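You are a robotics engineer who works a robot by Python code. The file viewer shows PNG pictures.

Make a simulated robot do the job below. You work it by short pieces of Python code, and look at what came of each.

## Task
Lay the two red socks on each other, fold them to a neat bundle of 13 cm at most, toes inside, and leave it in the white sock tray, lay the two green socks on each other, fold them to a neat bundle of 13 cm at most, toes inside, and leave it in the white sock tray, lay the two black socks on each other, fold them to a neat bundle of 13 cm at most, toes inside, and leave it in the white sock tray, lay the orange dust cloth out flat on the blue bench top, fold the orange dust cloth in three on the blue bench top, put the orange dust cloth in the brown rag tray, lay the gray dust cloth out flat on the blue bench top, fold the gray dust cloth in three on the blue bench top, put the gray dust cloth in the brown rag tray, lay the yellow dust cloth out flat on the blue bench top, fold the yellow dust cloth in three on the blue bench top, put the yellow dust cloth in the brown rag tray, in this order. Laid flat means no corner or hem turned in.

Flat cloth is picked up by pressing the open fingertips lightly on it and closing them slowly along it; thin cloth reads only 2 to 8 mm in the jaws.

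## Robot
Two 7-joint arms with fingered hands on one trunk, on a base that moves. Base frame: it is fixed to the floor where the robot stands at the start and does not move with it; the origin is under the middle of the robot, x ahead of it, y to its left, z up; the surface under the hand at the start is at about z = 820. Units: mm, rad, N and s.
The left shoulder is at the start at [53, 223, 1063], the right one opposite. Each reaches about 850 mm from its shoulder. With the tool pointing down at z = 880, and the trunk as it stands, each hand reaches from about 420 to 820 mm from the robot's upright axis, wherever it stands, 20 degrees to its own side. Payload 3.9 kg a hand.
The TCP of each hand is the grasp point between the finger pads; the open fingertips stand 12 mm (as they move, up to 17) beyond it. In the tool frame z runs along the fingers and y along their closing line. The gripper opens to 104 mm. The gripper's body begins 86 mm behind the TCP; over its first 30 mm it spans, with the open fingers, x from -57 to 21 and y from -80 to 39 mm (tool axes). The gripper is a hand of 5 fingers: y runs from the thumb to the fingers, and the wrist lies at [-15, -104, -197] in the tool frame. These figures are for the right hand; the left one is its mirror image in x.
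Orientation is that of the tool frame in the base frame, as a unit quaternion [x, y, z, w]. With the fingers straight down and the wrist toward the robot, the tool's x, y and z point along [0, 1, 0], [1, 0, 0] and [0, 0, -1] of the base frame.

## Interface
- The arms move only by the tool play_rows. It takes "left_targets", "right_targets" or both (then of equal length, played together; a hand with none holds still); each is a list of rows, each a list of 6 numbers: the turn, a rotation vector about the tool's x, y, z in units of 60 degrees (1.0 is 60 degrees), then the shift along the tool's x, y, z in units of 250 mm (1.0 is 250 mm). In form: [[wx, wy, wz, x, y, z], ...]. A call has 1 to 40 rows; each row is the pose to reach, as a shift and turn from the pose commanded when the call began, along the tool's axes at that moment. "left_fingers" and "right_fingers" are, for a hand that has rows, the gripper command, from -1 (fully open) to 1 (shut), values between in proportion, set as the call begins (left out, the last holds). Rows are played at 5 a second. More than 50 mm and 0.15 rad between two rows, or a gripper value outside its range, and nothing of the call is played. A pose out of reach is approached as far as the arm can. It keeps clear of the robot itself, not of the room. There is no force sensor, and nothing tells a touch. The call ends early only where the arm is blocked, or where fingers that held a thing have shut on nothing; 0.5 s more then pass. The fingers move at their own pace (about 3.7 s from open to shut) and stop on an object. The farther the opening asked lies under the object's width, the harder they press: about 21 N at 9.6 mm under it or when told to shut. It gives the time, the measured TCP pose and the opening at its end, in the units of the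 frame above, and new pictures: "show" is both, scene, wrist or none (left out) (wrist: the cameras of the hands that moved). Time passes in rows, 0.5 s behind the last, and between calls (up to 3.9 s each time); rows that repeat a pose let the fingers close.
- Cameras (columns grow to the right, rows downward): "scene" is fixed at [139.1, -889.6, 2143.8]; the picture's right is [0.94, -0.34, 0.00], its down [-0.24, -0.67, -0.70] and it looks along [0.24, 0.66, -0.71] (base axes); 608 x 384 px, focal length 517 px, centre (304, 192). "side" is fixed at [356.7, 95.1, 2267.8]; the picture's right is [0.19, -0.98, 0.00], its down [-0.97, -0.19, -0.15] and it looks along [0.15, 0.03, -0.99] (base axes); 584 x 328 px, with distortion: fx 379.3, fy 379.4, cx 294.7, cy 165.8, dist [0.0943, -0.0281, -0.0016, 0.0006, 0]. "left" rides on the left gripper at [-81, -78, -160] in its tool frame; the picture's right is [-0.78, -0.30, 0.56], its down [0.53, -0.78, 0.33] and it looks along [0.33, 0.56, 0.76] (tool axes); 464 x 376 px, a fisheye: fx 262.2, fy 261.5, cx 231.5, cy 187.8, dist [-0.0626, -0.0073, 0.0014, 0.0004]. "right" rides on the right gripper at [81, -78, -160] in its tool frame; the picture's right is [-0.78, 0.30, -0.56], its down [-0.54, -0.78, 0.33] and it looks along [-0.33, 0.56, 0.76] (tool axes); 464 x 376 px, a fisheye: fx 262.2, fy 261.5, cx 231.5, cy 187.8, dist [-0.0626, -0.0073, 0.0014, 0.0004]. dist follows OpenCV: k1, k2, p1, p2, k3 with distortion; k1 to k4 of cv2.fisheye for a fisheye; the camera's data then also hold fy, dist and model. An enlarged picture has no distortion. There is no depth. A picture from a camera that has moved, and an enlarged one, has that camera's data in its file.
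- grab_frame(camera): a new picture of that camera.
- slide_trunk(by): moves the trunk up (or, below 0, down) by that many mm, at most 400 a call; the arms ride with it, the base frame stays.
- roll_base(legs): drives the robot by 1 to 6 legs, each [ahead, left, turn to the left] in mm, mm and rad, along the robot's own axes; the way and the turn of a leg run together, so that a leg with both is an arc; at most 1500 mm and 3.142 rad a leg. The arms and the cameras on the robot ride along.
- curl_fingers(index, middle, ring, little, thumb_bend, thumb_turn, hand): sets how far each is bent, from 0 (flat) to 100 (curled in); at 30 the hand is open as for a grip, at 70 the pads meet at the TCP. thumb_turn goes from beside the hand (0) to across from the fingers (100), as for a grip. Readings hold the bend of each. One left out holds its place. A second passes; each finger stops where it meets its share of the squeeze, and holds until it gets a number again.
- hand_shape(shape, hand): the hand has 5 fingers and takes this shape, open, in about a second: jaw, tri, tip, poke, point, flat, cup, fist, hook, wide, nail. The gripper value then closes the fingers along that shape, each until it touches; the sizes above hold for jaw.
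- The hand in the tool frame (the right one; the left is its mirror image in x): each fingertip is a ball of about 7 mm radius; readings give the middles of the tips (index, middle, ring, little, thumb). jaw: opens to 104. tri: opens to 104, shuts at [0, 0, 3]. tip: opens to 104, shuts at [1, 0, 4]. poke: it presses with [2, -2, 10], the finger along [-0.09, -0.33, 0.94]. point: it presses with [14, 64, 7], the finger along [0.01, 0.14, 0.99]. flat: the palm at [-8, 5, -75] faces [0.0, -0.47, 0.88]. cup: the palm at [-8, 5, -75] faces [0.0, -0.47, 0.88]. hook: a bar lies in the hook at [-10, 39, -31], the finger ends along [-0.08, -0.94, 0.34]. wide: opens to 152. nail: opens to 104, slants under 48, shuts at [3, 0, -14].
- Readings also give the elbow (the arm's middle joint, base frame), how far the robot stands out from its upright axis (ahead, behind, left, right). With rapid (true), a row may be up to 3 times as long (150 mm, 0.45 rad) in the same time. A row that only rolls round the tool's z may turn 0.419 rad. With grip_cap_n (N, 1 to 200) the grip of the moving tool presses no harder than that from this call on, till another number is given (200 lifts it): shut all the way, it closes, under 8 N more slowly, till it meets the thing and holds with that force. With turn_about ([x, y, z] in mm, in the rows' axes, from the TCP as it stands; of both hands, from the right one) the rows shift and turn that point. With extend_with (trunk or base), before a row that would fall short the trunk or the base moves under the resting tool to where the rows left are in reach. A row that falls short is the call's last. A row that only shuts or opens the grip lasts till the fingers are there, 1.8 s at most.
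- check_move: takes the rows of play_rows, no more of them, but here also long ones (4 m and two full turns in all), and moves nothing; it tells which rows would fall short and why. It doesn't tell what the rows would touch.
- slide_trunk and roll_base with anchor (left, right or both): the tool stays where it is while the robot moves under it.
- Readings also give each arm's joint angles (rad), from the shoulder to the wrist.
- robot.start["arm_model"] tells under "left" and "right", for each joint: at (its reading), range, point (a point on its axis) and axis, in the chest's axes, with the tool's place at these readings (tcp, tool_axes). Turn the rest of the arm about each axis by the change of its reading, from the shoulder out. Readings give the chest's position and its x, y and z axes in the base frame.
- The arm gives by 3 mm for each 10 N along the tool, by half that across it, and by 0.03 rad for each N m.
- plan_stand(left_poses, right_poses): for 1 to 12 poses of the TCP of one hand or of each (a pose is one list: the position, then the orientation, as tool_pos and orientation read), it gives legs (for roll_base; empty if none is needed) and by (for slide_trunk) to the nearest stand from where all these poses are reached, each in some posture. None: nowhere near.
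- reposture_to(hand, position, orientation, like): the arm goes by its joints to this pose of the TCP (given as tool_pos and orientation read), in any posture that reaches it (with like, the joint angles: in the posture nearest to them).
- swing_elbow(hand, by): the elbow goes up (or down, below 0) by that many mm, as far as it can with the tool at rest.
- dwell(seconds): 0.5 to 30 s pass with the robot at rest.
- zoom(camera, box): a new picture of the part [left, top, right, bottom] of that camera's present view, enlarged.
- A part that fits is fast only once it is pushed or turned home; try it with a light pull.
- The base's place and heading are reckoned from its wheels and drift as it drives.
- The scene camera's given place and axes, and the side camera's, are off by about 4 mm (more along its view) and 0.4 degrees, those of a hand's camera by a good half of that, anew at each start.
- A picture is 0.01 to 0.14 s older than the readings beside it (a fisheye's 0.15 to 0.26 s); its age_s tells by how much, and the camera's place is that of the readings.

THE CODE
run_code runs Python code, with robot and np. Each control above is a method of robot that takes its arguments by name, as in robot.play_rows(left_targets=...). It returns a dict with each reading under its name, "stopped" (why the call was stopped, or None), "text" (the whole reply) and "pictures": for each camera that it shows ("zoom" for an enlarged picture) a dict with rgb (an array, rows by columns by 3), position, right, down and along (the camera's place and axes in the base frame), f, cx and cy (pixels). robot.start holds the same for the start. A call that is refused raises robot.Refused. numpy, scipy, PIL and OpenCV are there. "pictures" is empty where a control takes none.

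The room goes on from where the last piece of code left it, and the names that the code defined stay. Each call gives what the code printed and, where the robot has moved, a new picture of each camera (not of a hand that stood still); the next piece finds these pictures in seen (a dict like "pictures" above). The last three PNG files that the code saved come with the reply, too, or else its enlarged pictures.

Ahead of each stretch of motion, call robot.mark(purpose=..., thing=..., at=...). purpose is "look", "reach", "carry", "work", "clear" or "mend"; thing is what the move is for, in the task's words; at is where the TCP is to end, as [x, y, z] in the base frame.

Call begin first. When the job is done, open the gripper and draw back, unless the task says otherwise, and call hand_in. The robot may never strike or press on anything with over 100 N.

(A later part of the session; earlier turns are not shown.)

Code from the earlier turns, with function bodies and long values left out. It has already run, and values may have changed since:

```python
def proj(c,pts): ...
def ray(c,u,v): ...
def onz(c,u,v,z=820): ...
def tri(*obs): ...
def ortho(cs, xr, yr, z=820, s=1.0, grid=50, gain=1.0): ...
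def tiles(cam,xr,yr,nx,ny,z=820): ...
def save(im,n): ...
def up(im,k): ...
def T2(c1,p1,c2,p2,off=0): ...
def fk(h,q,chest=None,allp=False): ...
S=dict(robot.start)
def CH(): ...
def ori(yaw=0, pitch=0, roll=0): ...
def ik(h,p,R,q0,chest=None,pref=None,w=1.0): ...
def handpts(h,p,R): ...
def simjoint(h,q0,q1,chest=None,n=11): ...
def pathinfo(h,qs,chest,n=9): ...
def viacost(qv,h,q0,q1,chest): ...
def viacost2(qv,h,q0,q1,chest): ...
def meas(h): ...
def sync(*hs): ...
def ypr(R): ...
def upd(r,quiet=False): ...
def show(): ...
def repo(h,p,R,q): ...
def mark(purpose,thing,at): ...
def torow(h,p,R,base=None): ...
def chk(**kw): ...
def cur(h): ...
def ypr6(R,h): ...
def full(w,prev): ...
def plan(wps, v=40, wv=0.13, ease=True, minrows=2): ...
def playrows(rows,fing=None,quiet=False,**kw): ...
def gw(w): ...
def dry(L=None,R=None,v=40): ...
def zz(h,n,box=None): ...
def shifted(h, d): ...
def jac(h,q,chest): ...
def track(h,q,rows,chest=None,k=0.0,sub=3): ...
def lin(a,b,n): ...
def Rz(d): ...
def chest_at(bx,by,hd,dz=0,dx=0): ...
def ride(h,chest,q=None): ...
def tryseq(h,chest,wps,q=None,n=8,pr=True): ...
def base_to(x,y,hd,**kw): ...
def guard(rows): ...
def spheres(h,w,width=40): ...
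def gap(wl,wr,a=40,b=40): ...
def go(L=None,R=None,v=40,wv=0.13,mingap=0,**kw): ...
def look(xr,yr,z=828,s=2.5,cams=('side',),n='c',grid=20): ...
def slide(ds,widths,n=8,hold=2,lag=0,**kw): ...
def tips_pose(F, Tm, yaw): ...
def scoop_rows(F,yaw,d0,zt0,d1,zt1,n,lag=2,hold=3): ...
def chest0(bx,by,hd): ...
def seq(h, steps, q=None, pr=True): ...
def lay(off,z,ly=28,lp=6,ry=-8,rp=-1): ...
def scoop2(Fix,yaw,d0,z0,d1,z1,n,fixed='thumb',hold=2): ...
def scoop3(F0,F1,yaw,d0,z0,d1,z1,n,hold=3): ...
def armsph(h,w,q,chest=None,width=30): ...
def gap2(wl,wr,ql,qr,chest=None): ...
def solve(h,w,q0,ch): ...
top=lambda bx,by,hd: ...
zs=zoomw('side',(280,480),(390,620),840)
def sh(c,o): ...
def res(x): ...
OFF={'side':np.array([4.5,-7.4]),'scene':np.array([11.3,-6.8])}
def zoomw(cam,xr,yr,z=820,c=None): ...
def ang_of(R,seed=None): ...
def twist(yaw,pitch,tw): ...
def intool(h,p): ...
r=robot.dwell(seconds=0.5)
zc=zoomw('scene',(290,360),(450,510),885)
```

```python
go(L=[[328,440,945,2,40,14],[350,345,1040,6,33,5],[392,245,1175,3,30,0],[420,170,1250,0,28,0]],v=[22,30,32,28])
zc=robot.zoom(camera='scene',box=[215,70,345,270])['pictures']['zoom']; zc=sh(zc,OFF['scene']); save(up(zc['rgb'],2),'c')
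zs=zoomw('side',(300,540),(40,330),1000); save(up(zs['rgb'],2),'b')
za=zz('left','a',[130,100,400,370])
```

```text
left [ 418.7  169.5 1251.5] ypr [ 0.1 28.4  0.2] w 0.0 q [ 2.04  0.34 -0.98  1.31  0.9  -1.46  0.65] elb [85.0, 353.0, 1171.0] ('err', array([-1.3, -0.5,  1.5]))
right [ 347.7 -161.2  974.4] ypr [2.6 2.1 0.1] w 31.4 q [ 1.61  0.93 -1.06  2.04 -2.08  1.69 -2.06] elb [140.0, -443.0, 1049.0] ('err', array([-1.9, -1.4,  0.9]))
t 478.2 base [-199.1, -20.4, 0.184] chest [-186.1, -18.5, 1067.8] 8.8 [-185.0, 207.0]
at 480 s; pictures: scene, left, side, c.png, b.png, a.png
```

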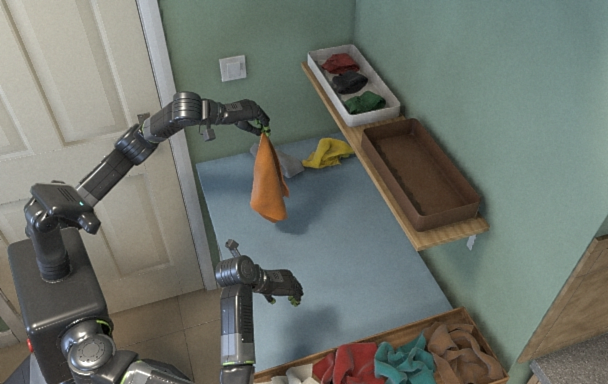

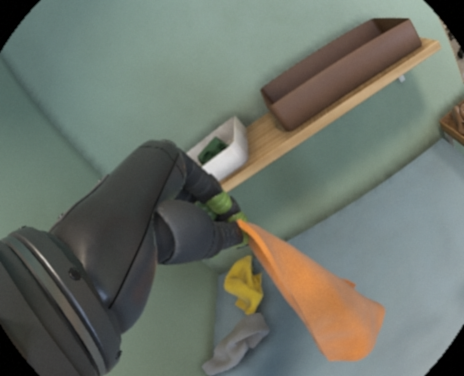

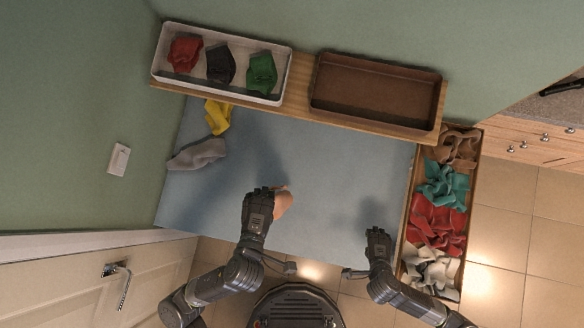

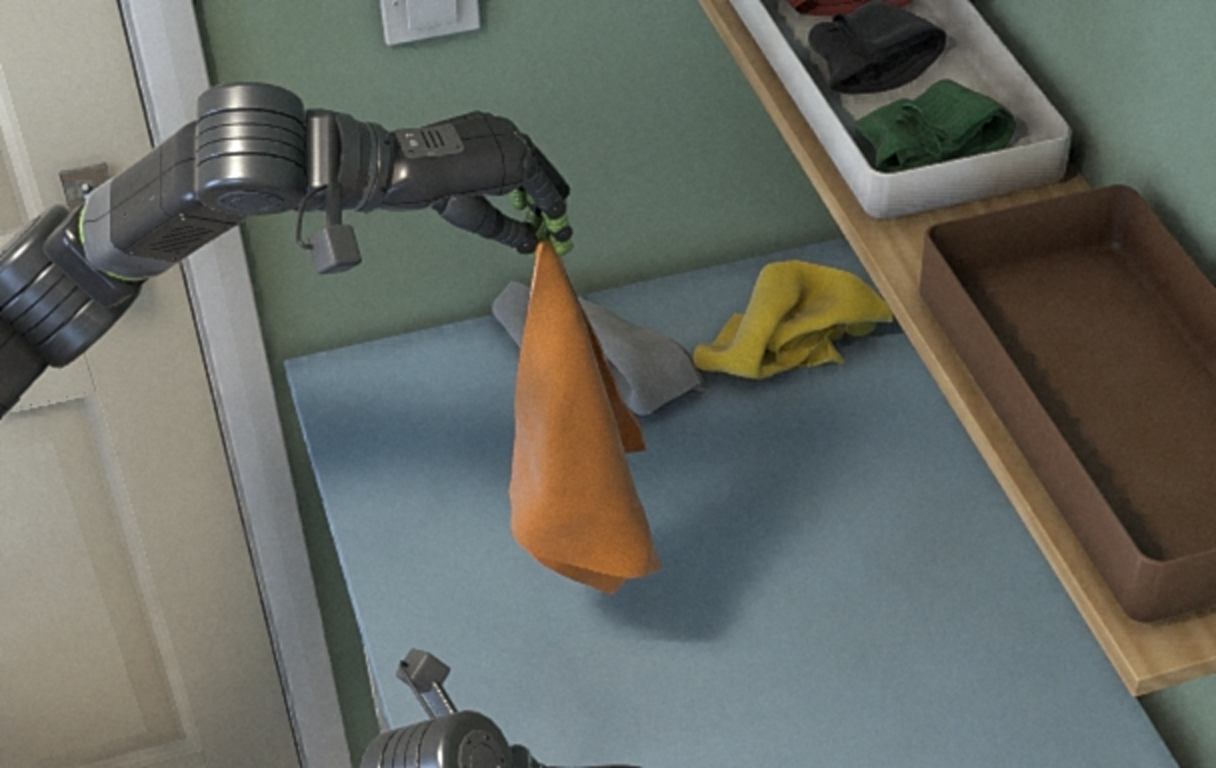

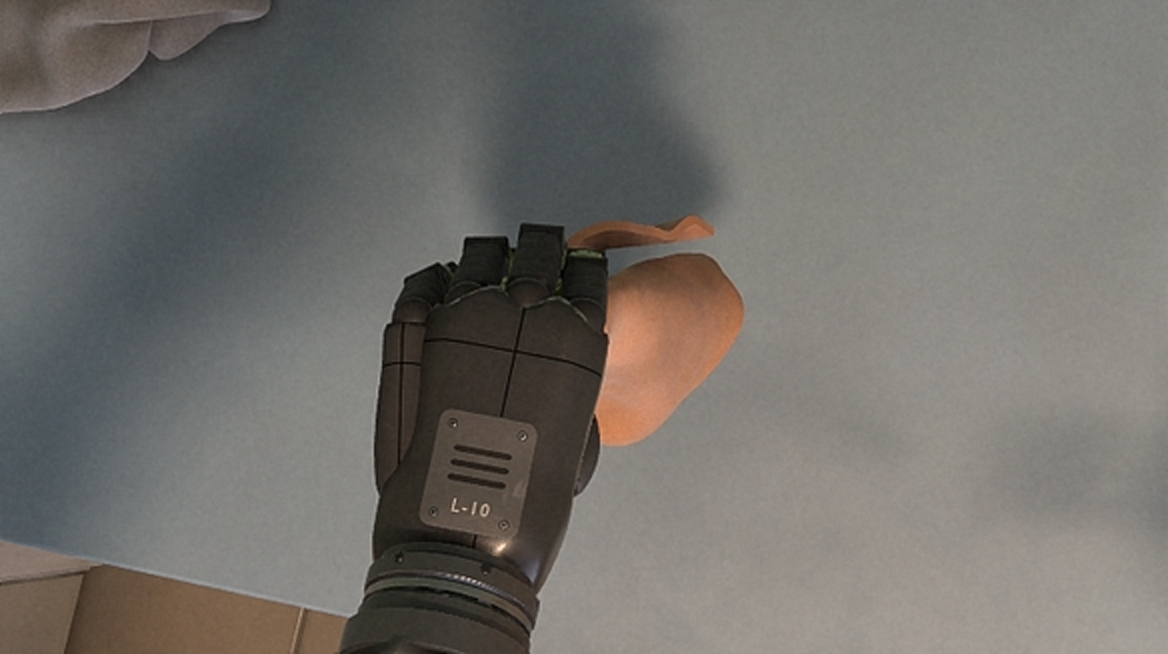

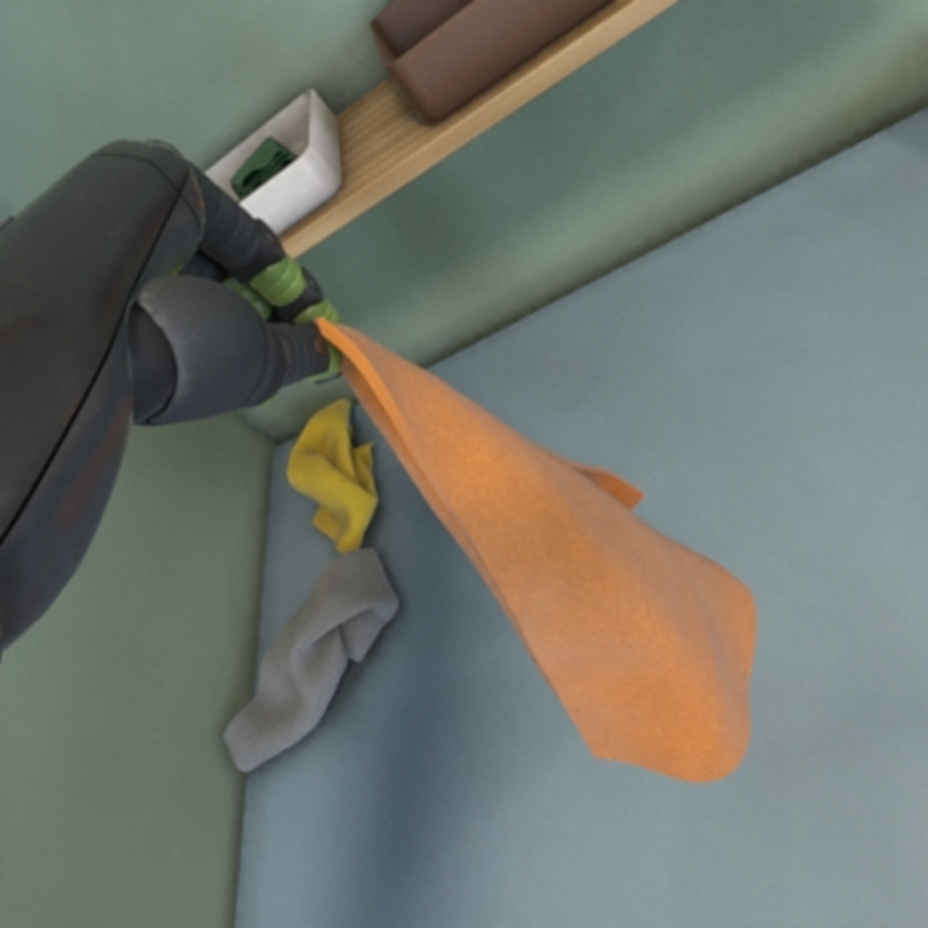

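```python
show()
```

```text
left [ 418.7  169.5 1251.5] ypr [ 0.1 28.4  0.2] w 0.0 q [ 2.04  0.34 -0.98  1.31  0.9  -1.46  0.65] elb [85.0, 353.0, 1171.0] ('err', array([-1.3, -0.5,  1.5]))
right [ 347.7 -161.2  974.4] ypr [2.6 2.1 0.1] w 31.4 q [ 1.61  0.93 -1.06  2.04 -2.08  1.69 -2.06] elb [140.0, -443.0, 1049.0] ('err', array([-1.9, -1.4,  0.9]))
t 478.2 base [-199.1, -20.4, 0.184] chest [-186.1, -18.5, 1067.8] 8.8 [-185.0, 207.0]
at 480 s; pictures: none, as the robot has not moved
```

```python
print(zc.keys()); 
for c in (zc,zs,za): print(c['position'],c['f'],c['rgb'].shape)
save(up(zc['rgb'],2),'a'); save(up(zs['rgb'],2),'b'); save(up(za['rgb'],2),'c')
print(T2(zc,(645,450),zs,(712,235)))
print(T2(zc,(645,450),za,(643,496)))
print(T2(zs,(712,235),za,(643,496)))
print(T2(zc,(612,594),za,(600,757)))
```

```text
dict_keys(['position', 'right', 'down', 'along', 'f', 'cx', 'cy', 'age_s', 'rgb'])
[ 150.4 -896.4 2143.8] 992.6 (384, 608, 3)
[ 361.2   87.7 2267.8] 1325.2 (327, 584, 3)
[ 274.3   87.5 1354. ] 282.5 (464, 464, 3)
(array([ 473.9,  125. , 1073.7]), [3.6, 3.6])
(array([ 463.5,  122.6, 1061.4]), [18.2, 18.2])
(array([ 477.3,  125.5, 1002. ]), [2.6, 2.6])
(array([476.4, 291.3, 711. ]), [19.1, 19.1])
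at 480 s; pictures: a.png, b.png, c.png
```

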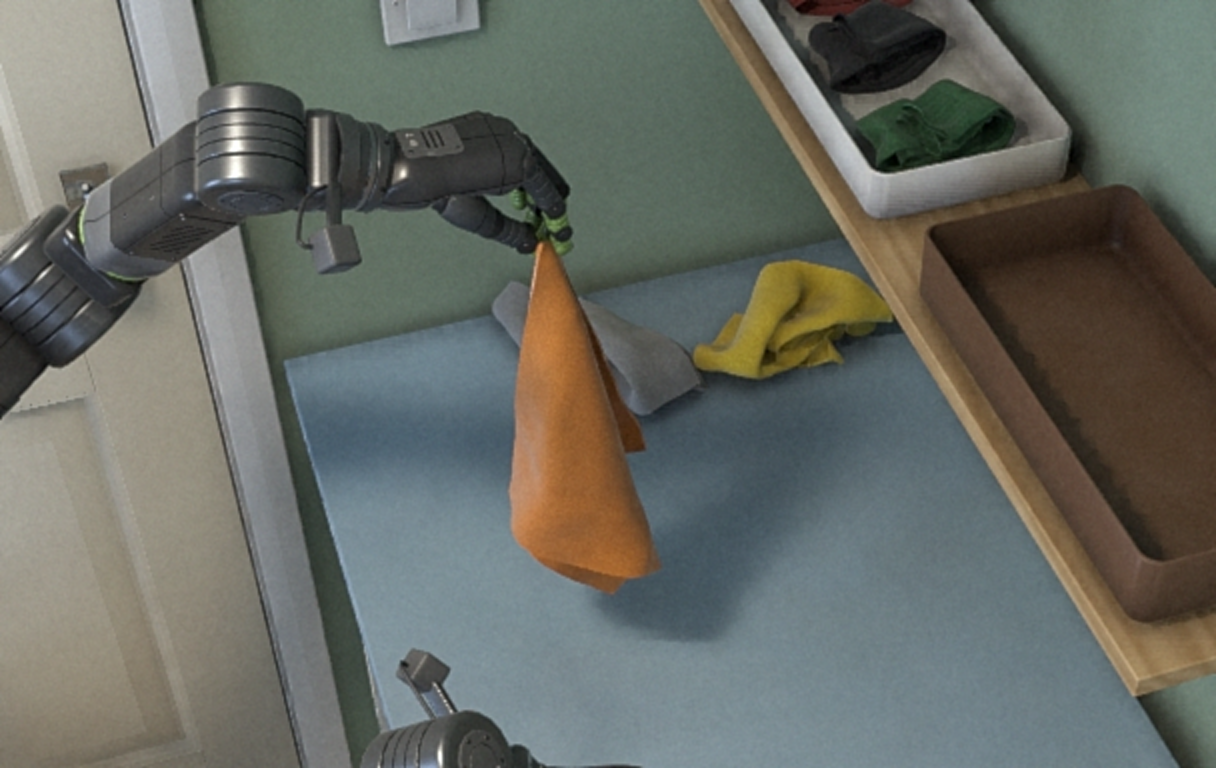

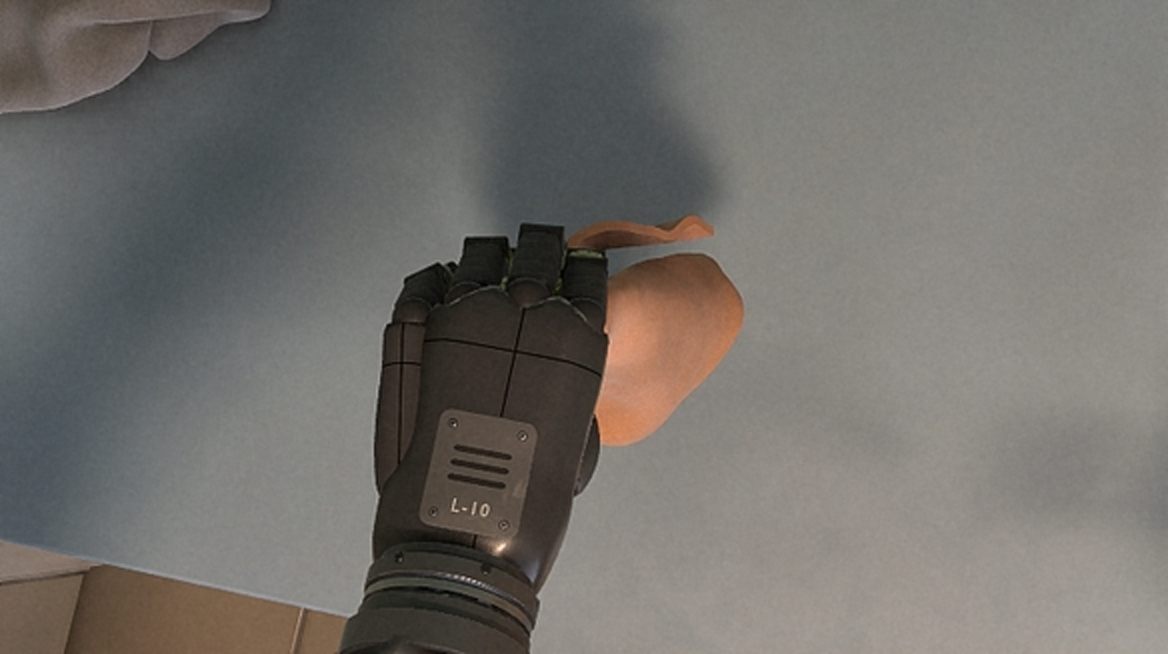

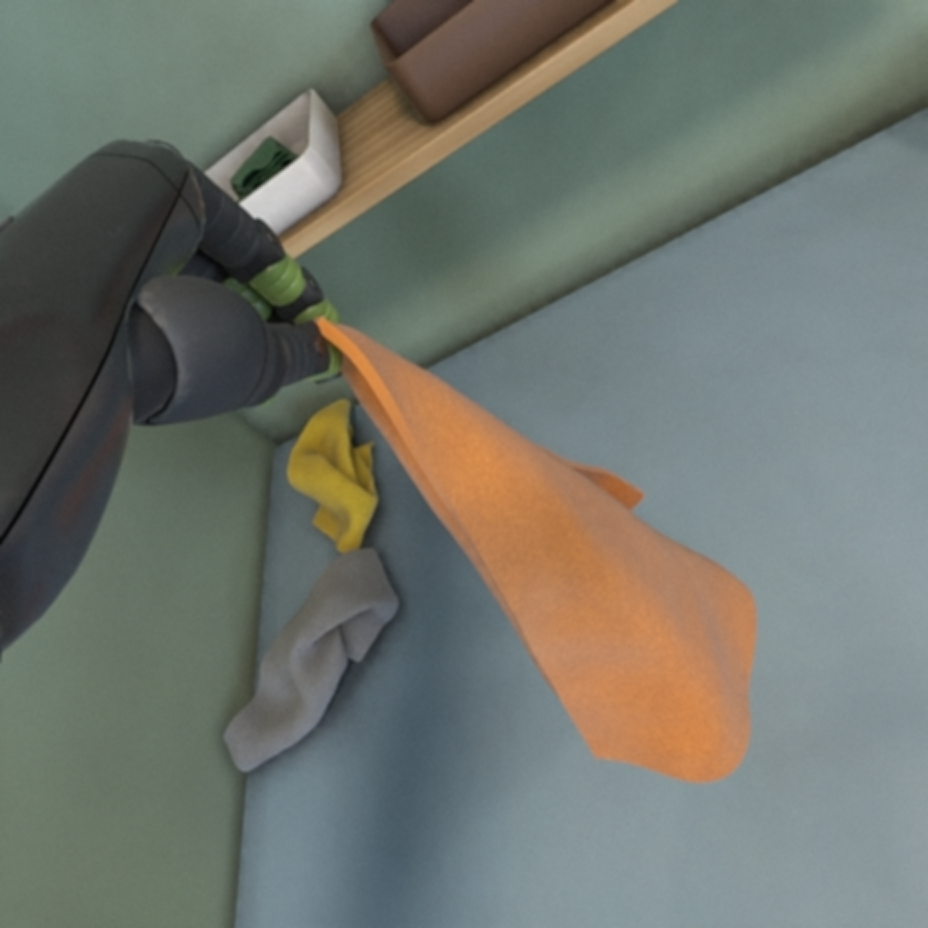

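```python
g=robot.grab_frame(camera='scene')['pictures']['scene']
gs=sh(g,OFF['scene'])
p=proj(gs,np.array([440,150,1060.])); print(p)
u,v=np.ravel(p)[:2]
c1=sh(robot.zoom(camera='scene',box=[int(u-100),int(v-63),int(u+100),int(v+63)])['pictures']['zoom'],OFF['scene']); save(up(c1['rgb'],2),'a')
g=robot.grab_frame(camera='side')['pictures']['side']; gs=sh(g,OFF['side'])
p=proj(gs,np.array([440,150,1060.])); u,v=np.ravel(p)[:2]
c2=sh(robot.zoom(camera='side',box=[int(u-49),int(v-28),int(u+49),int(v+28)])['pictures']['zoom'],OFF['side']); save(up(c2['rgb'],2),'b')
c3=zz('left','c',[180,120,400,340])
gr=robot.grab_frame(camera='right')['pictures']['right']; print(proj(gr,np.array([474,125,1040.])))
```

```text
[274.94513458 187.79352934]
[ 92.82135261 -44.96401237]
at 486 s; pictures: a.png, b.png, c.png
```

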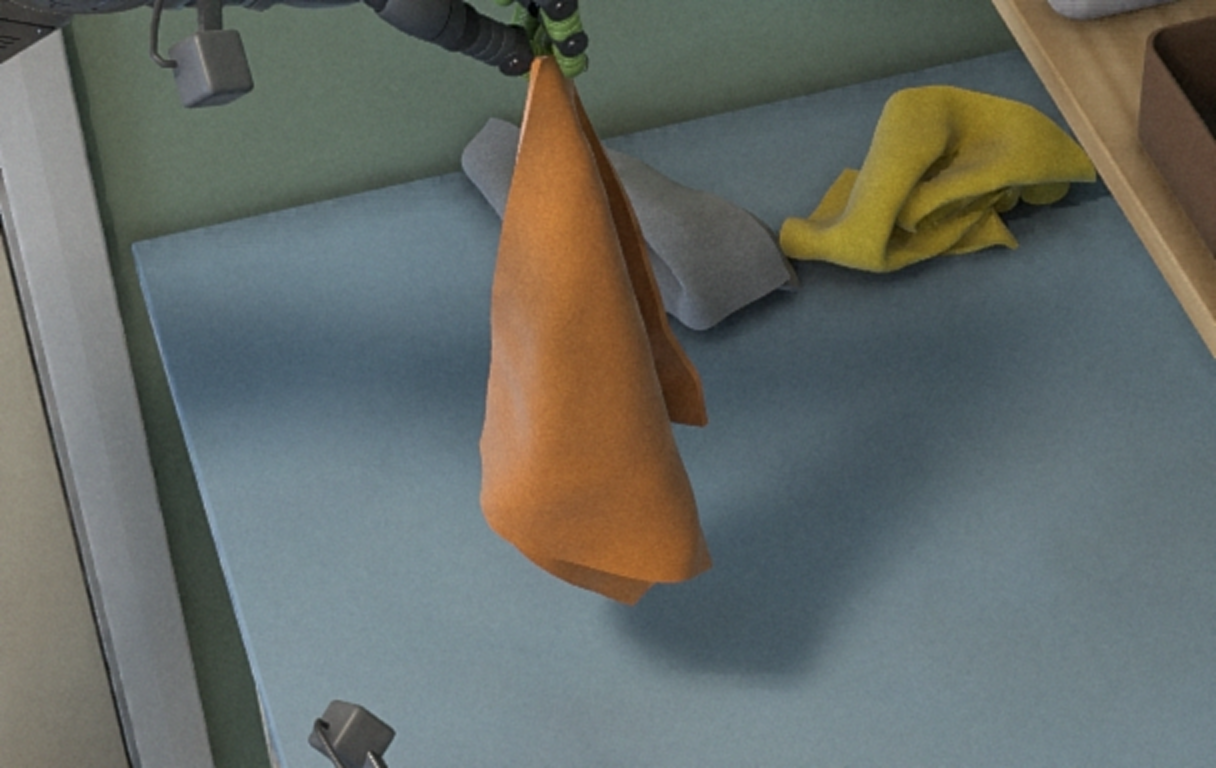

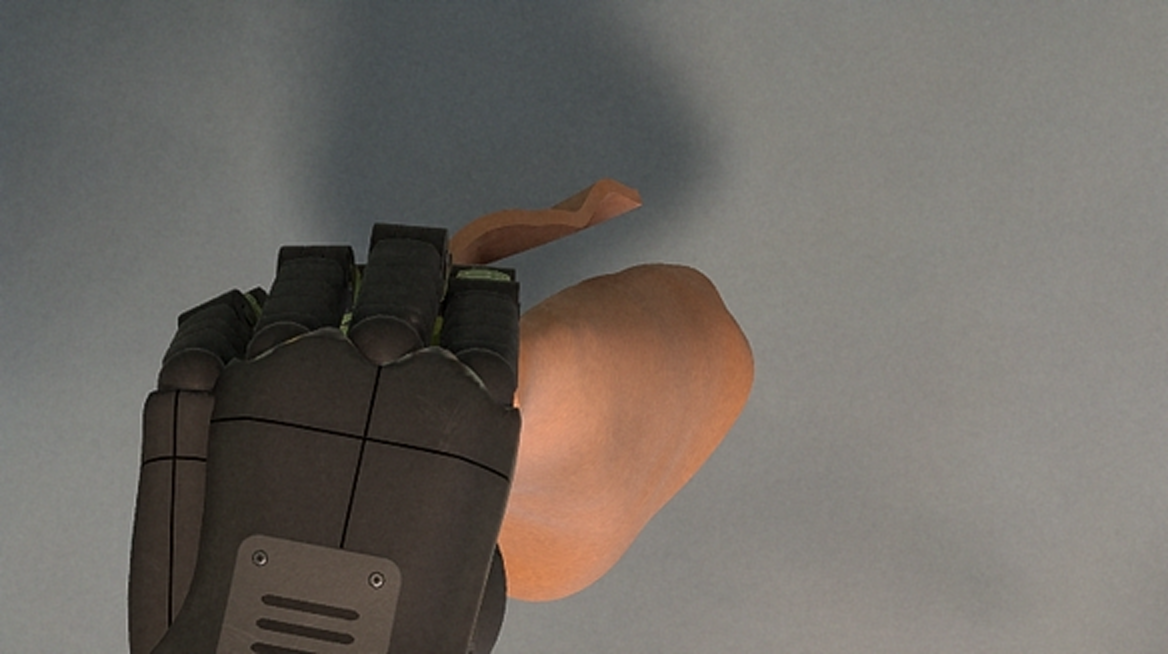

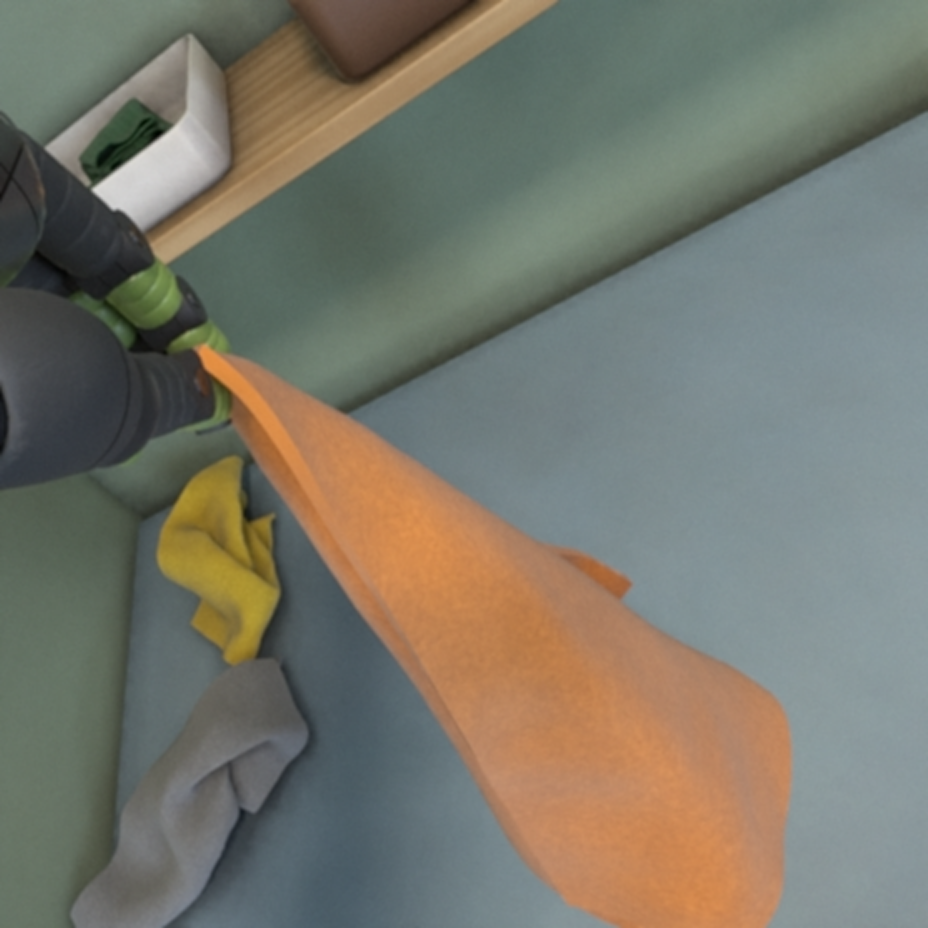

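```python
print(T2(c1,(707,426),c2,(640,203)))
print(T2(c1,(707,426),c3,(631,584)))
print(T2(c2,(640,203),c3,(631,584)))
print('top',T2(c1,(543,58),c3,(197,348)))
print('lowright',T2(c1,(710,566),c2,(690,270)),T2(c1,(710,566),c3,(785,715)))
for z in (1080,1050,1020,1000,980,950): print(z,onz(c1,707/2,426/2,z).round(),onz(c2,320,101.5,z).round(),onz(c3,631/2,292,z).round())
print('lowest')
for z in (950,900,880,860,840): print(z,onz(c1,632/2,604/2,z).round())
print('B?')
for z in (1000,980,950,920,900): print(z,onz(c1,710/2,566/2,z).round(), onz(c3,570/2,903/2,z).round())
print(S['left_tips'] if 'left_tips' in S else [k for k in S])
```

```text
(array([ 483.9,  144. , 1024.2]), [1.3, 1.3])
(array([ 471.9,  125.5, 1035.5]), [10.2, 10.2])
(array([487.4, 136.6, 988. ]), [9.4, 9.4])
top (array([ 418.9,  159.9, 1262.3]), [1.8, 1.8])
lowright (array([477. , 128.9, 937.9]), [2.9, 2.9]) (array([457.3, 106.6, 953.5]), [17.9, 17.9])
1080 [ 469.   92. 1080.] [ 477.  142. 1080.] [ 434.  117. 1080.]
1050 [ 477.  120. 1050.] [ 480.  143. 1050.] [ 452.  120. 1050.]
1020 [ 486.  148. 1020.] [ 483.  144. 1020.] [ 470.  124. 1020.]
1000 [ 492.  166. 1000.] [ 485.  145. 1000.] [ 481.  126. 1000.]
980 [498. 185. 980.] [487. 146. 980.] [493. 128. 980.]
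950 [507. 213. 950.] [490. 148. 950.] [511. 131. 950.]
lowest
950 [431. 107. 950.]
900 [443. 149. 900.]
880 [448. 166. 880.]
860 [453. 183. 860.]
840 [457. 200. 840.]
B?
1000 [ 463.   76. 1000.] [ 385.  197. 1000.]
980 [468.  93. 980.] [392. 204. 980.]
950 [477. 118. 950.] [401. 213. 950.]
920 [485. 144. 920.] [410. 222. 920.]
900 [490. 161. 900.] [417. 229. 900.]
['stopped', 'text', 't', 'left_tool_pos', 'left_orientation', 'left_width', 'left_shape', 'left_bend', 'left_fingertips', 'left_joint angles', 'left_elbow', 'right_tool_pos', 'right_orientation', 'right_width', 'right_shape', 'right_bend', 'right_fingertips', 'right_joint angles', 'right_elbow', 'trunk travel left (down, up)', 'robot x, y, heading', 'stands out', 'chest position', 'chest axes', 'pictures', 'arm_model', "left joints allow a turn about the tool's z of", "right joints allow a turn about the tool's z of"]
at 486 s; pictures: none, as the robot has not moved
```

```python
box2=[int(u-49),int(v-28),int(u+49),int(v+28)]
ims=[]
for i in range(9):
    r=robot.zoom(camera='side',box=box2); ims.append(r['pictures']['zoom']['rgb'][:,150:450]); print(r.get('t'),end=' ')
save(np.vstack([np.hstack(ims[i:i+3]) for i in (0,3,6)]),'a')
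```

```text
None None None None None None None None None
at 487 s; pictures: a.png
```

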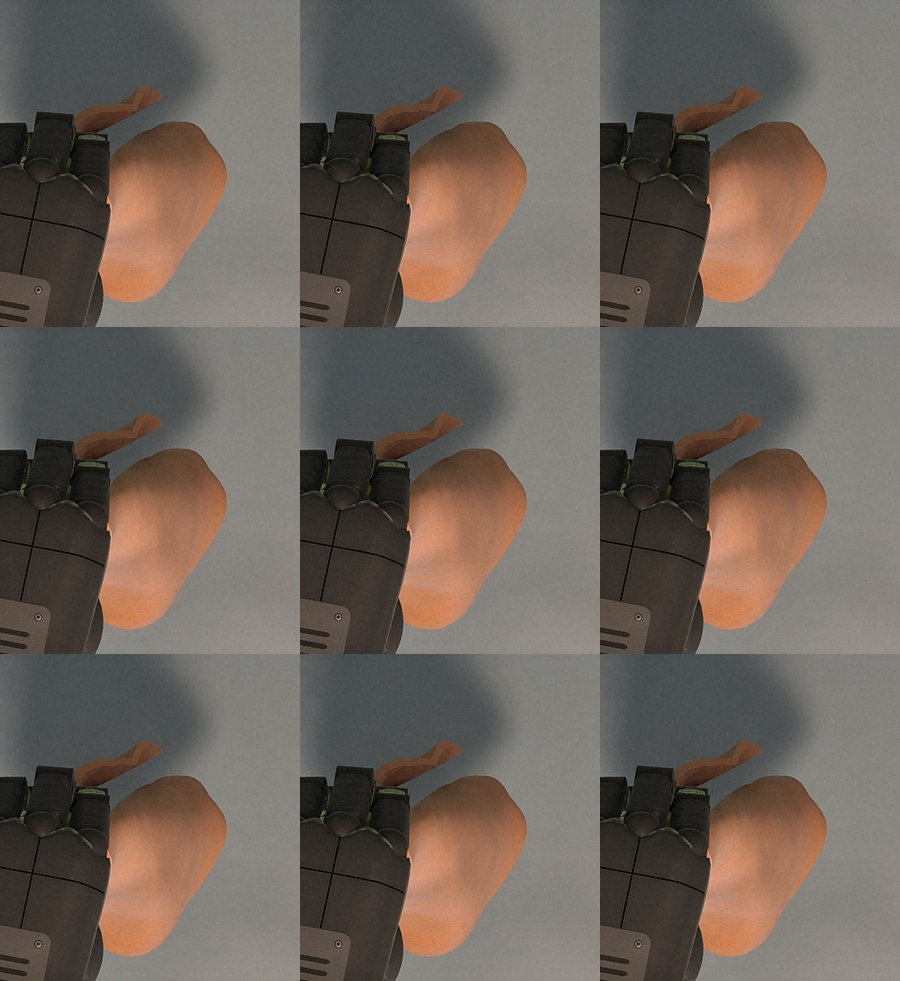

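```python
print(S['left_fingertips'])
print('yellow corner a', onz(c1,1017/2,247/2,826).round(), onz(c3,274/2,513/2,826).round(), T2(c1,(1017,247),c3,(274,513)))
print('yellow corner b', onz(c1,846/2,169/2,826).round(), onz(c3,191/2,624/2,826).round(), T2(c1,(846,169),c3,(191,624)))
from PIL import Image, ImageDraw
def ann(c,pts,n,k=2,col=(255,0,0)):
    im=Image.fromarray(up(c['rgb'],k) if k!=1 else c['rgb']); d=ImageDraw.Draw(im)
    for i,p in enumerate(pts):
        u,v=proj(c,np.array(p,float))*k; d.ellipse([u-4,v-4,u+4,v+4],outline=col,width=2); d.text((u+6,v-6),str(i),fill=(255,255,0))
    save(np.array(im),n)
ft=S['left_fingertips']; ft=list(ft.values()) if isinstance(ft,dict) else ft
ann(c1,ft,'a'); ann(c2,ft,'b'); ann(c3,ft,'c')
```

```text
[[-2.3, 11.0, 4.9], [10.7, 3.7, 4.3], [27.1, -0.7, 0.0], [43.3, 2.1, -11.6], [2.4, -1.1, 3.0]]
yellow corner a [775. 409. 826.] [774. 404. 826.] (array([773.1, 404.4, 828.5]), [1.6, 1.6])
yellow corner b [702. 514. 826.] [701. 509. 826.] (array([699. , 507.3, 830. ]), [1.7, 1.7])
at 487 s; pictures: a.png, b.png, c.png
```

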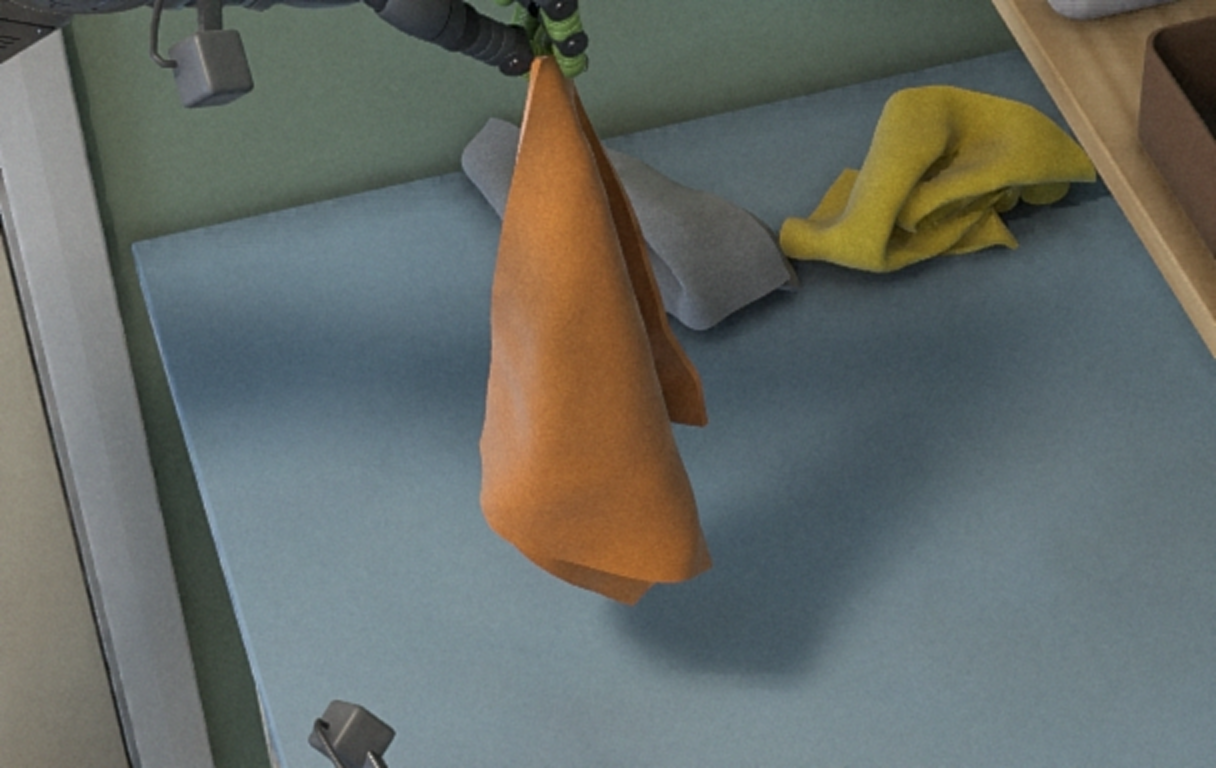

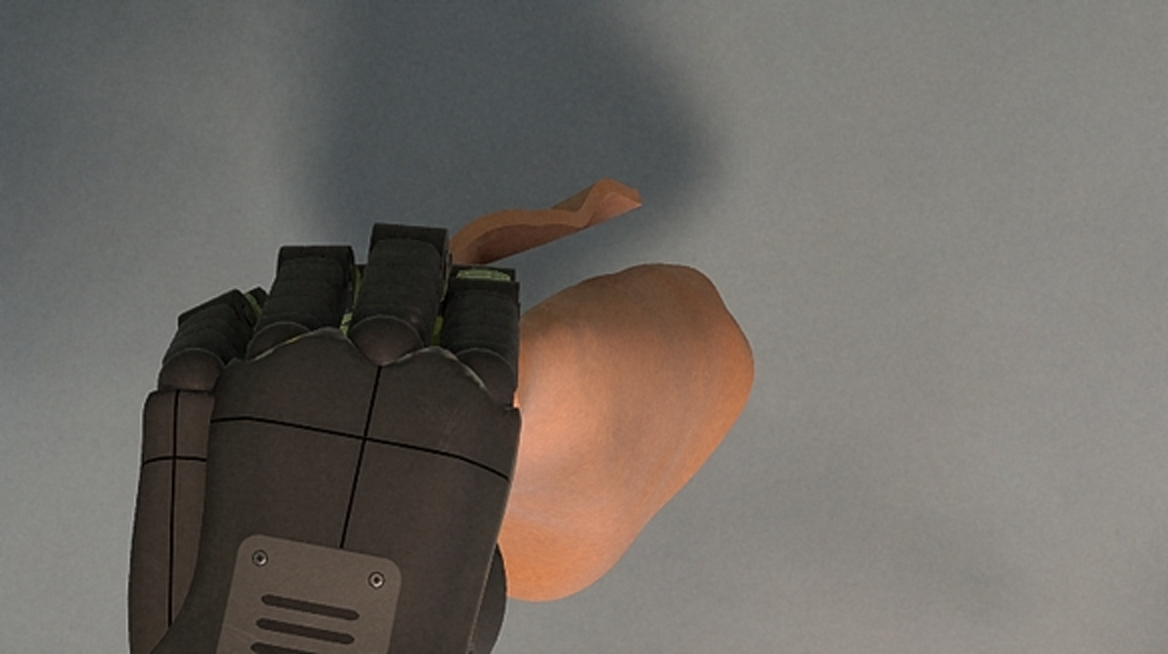

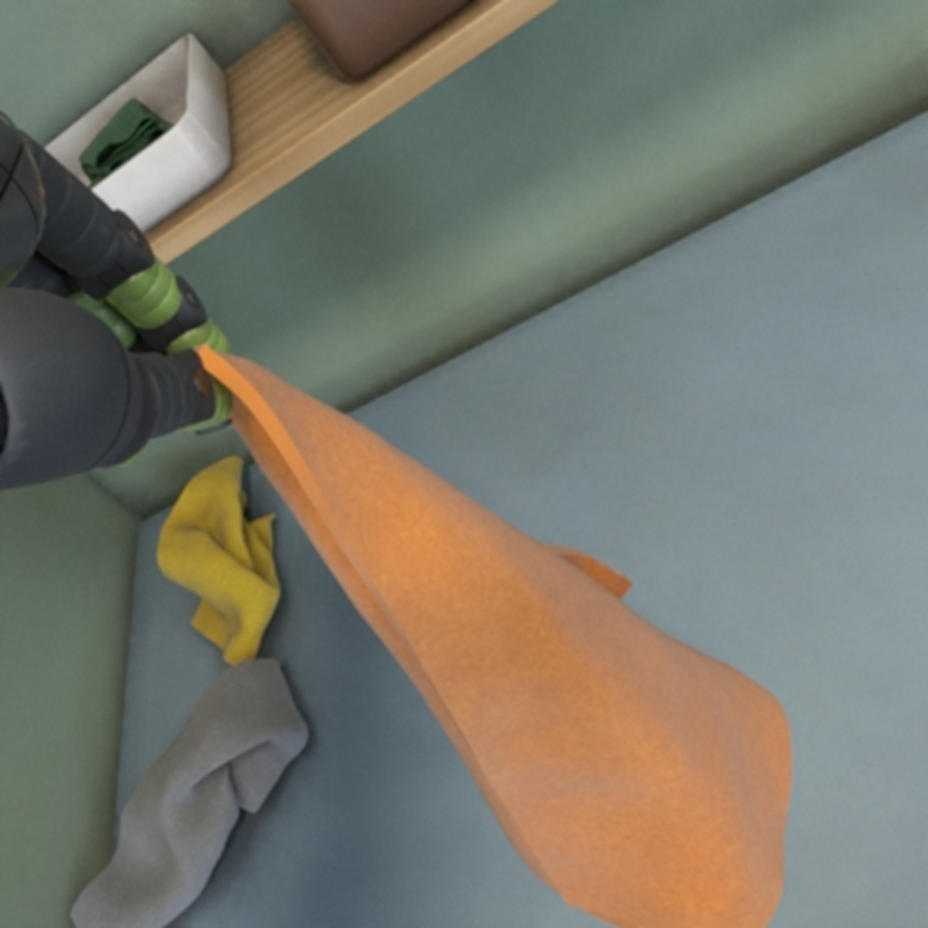

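```python
c3=zz('left','c',[230,170,370,310])
p=proj(sh(robot.grab_frame(camera='scene')['pictures']['scene'],OFF['scene']),np.array([460,150,1000.])); u1,v1=p
c1=sh(robot.zoom(camera='scene',box=[int(u1-70),int(v1-44),int(u1+70),int(v1+44)])['pictures']['zoom'],OFF['scene']); save(up(c1['rgb'],2),'a')
c2=sh(robot.zoom(camera='side',box=box2)['pictures']['zoom'],OFF['side']); save(up(c2['rgb'],2),'b')
print(c1['age_s'],c2['age_s'],c3['age_s'])
```

```text
0.032 0.017 0.204
at 487 s; pictures: c.png, a.png, b.png
```

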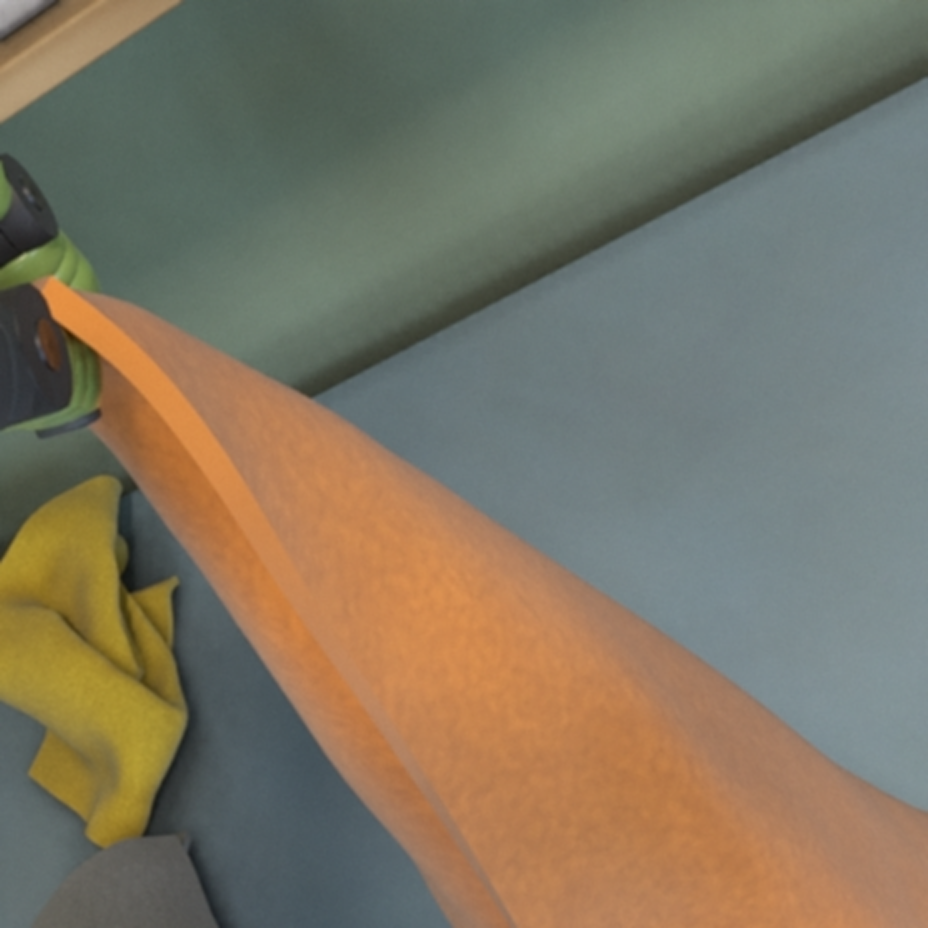

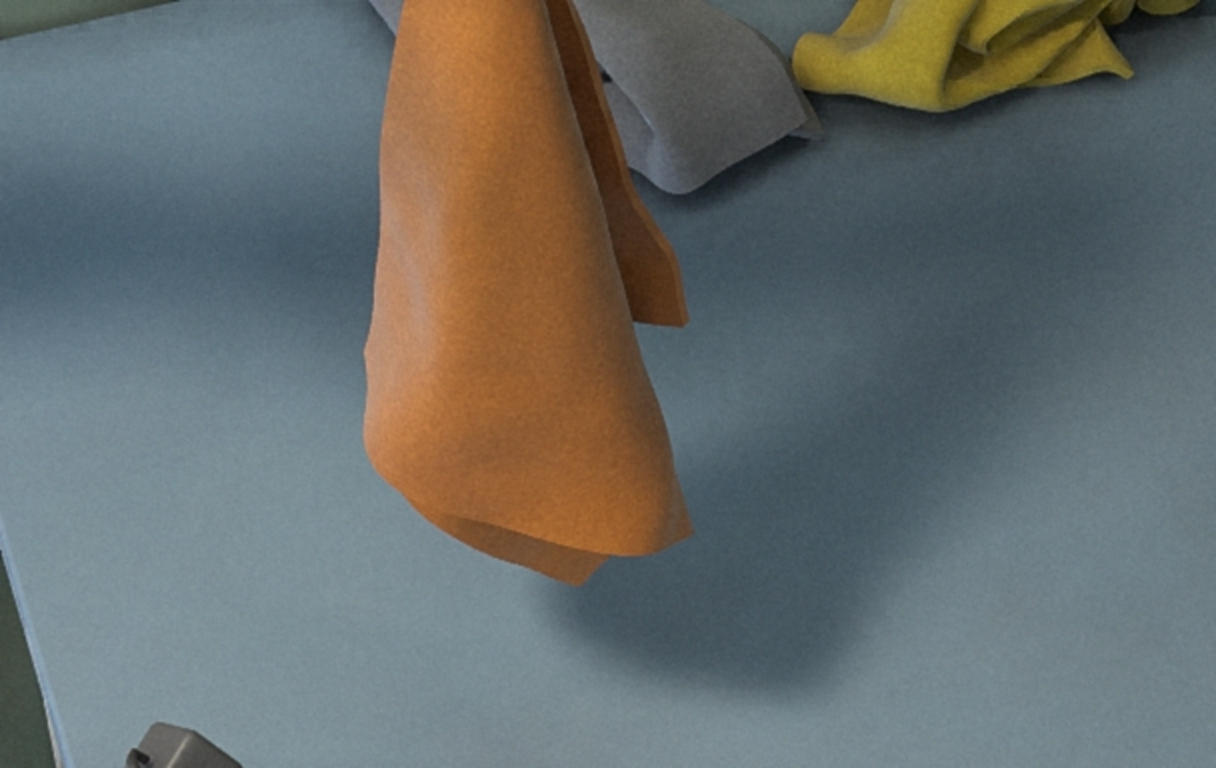

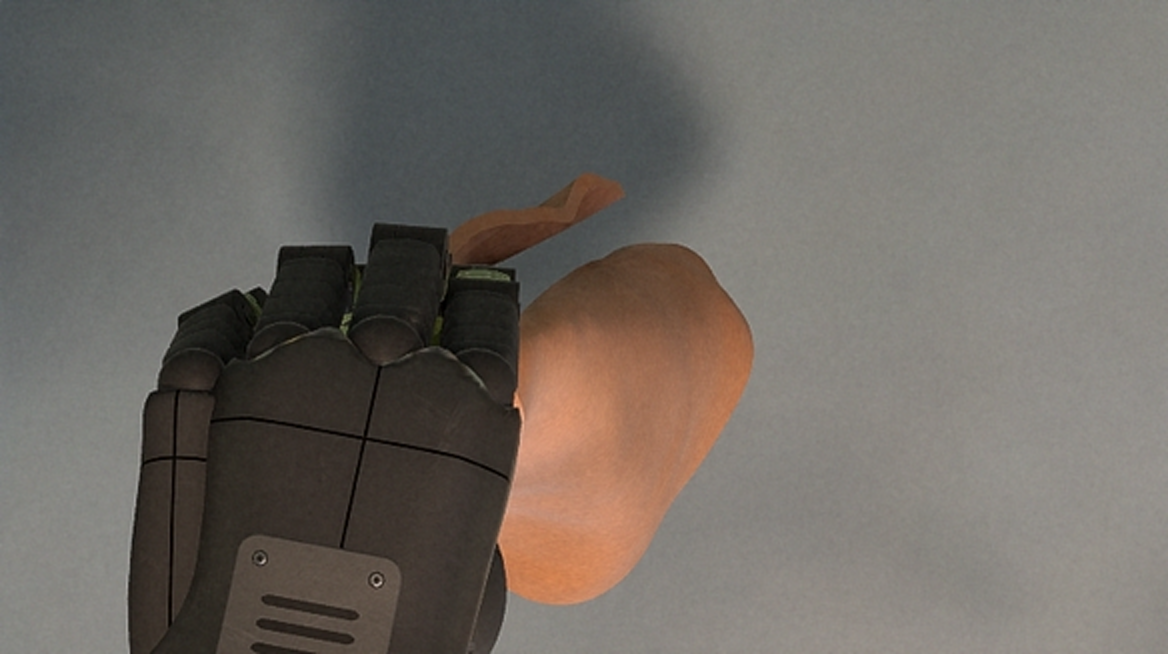

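```python
r=robot.dwell(seconds=6); upd(r,True)
c3=zz('left','c',[220,180,400,360])
c1=sh(robot.zoom(camera='scene',box=[int(u1-70),int(v1-44),int(u1+70),int(v1+44)])['pictures']['zoom'],OFF['scene']); save(up(c1['rgb'],2),'a')
c2=sh(robot.zoom(camera='side',box=box2)['pictures']['zoom'],OFF['side']); save(up(c2['rgb'],2),'b')
```

```text
at 494 s; pictures: scene, side, c.png, a.png, b.png
```

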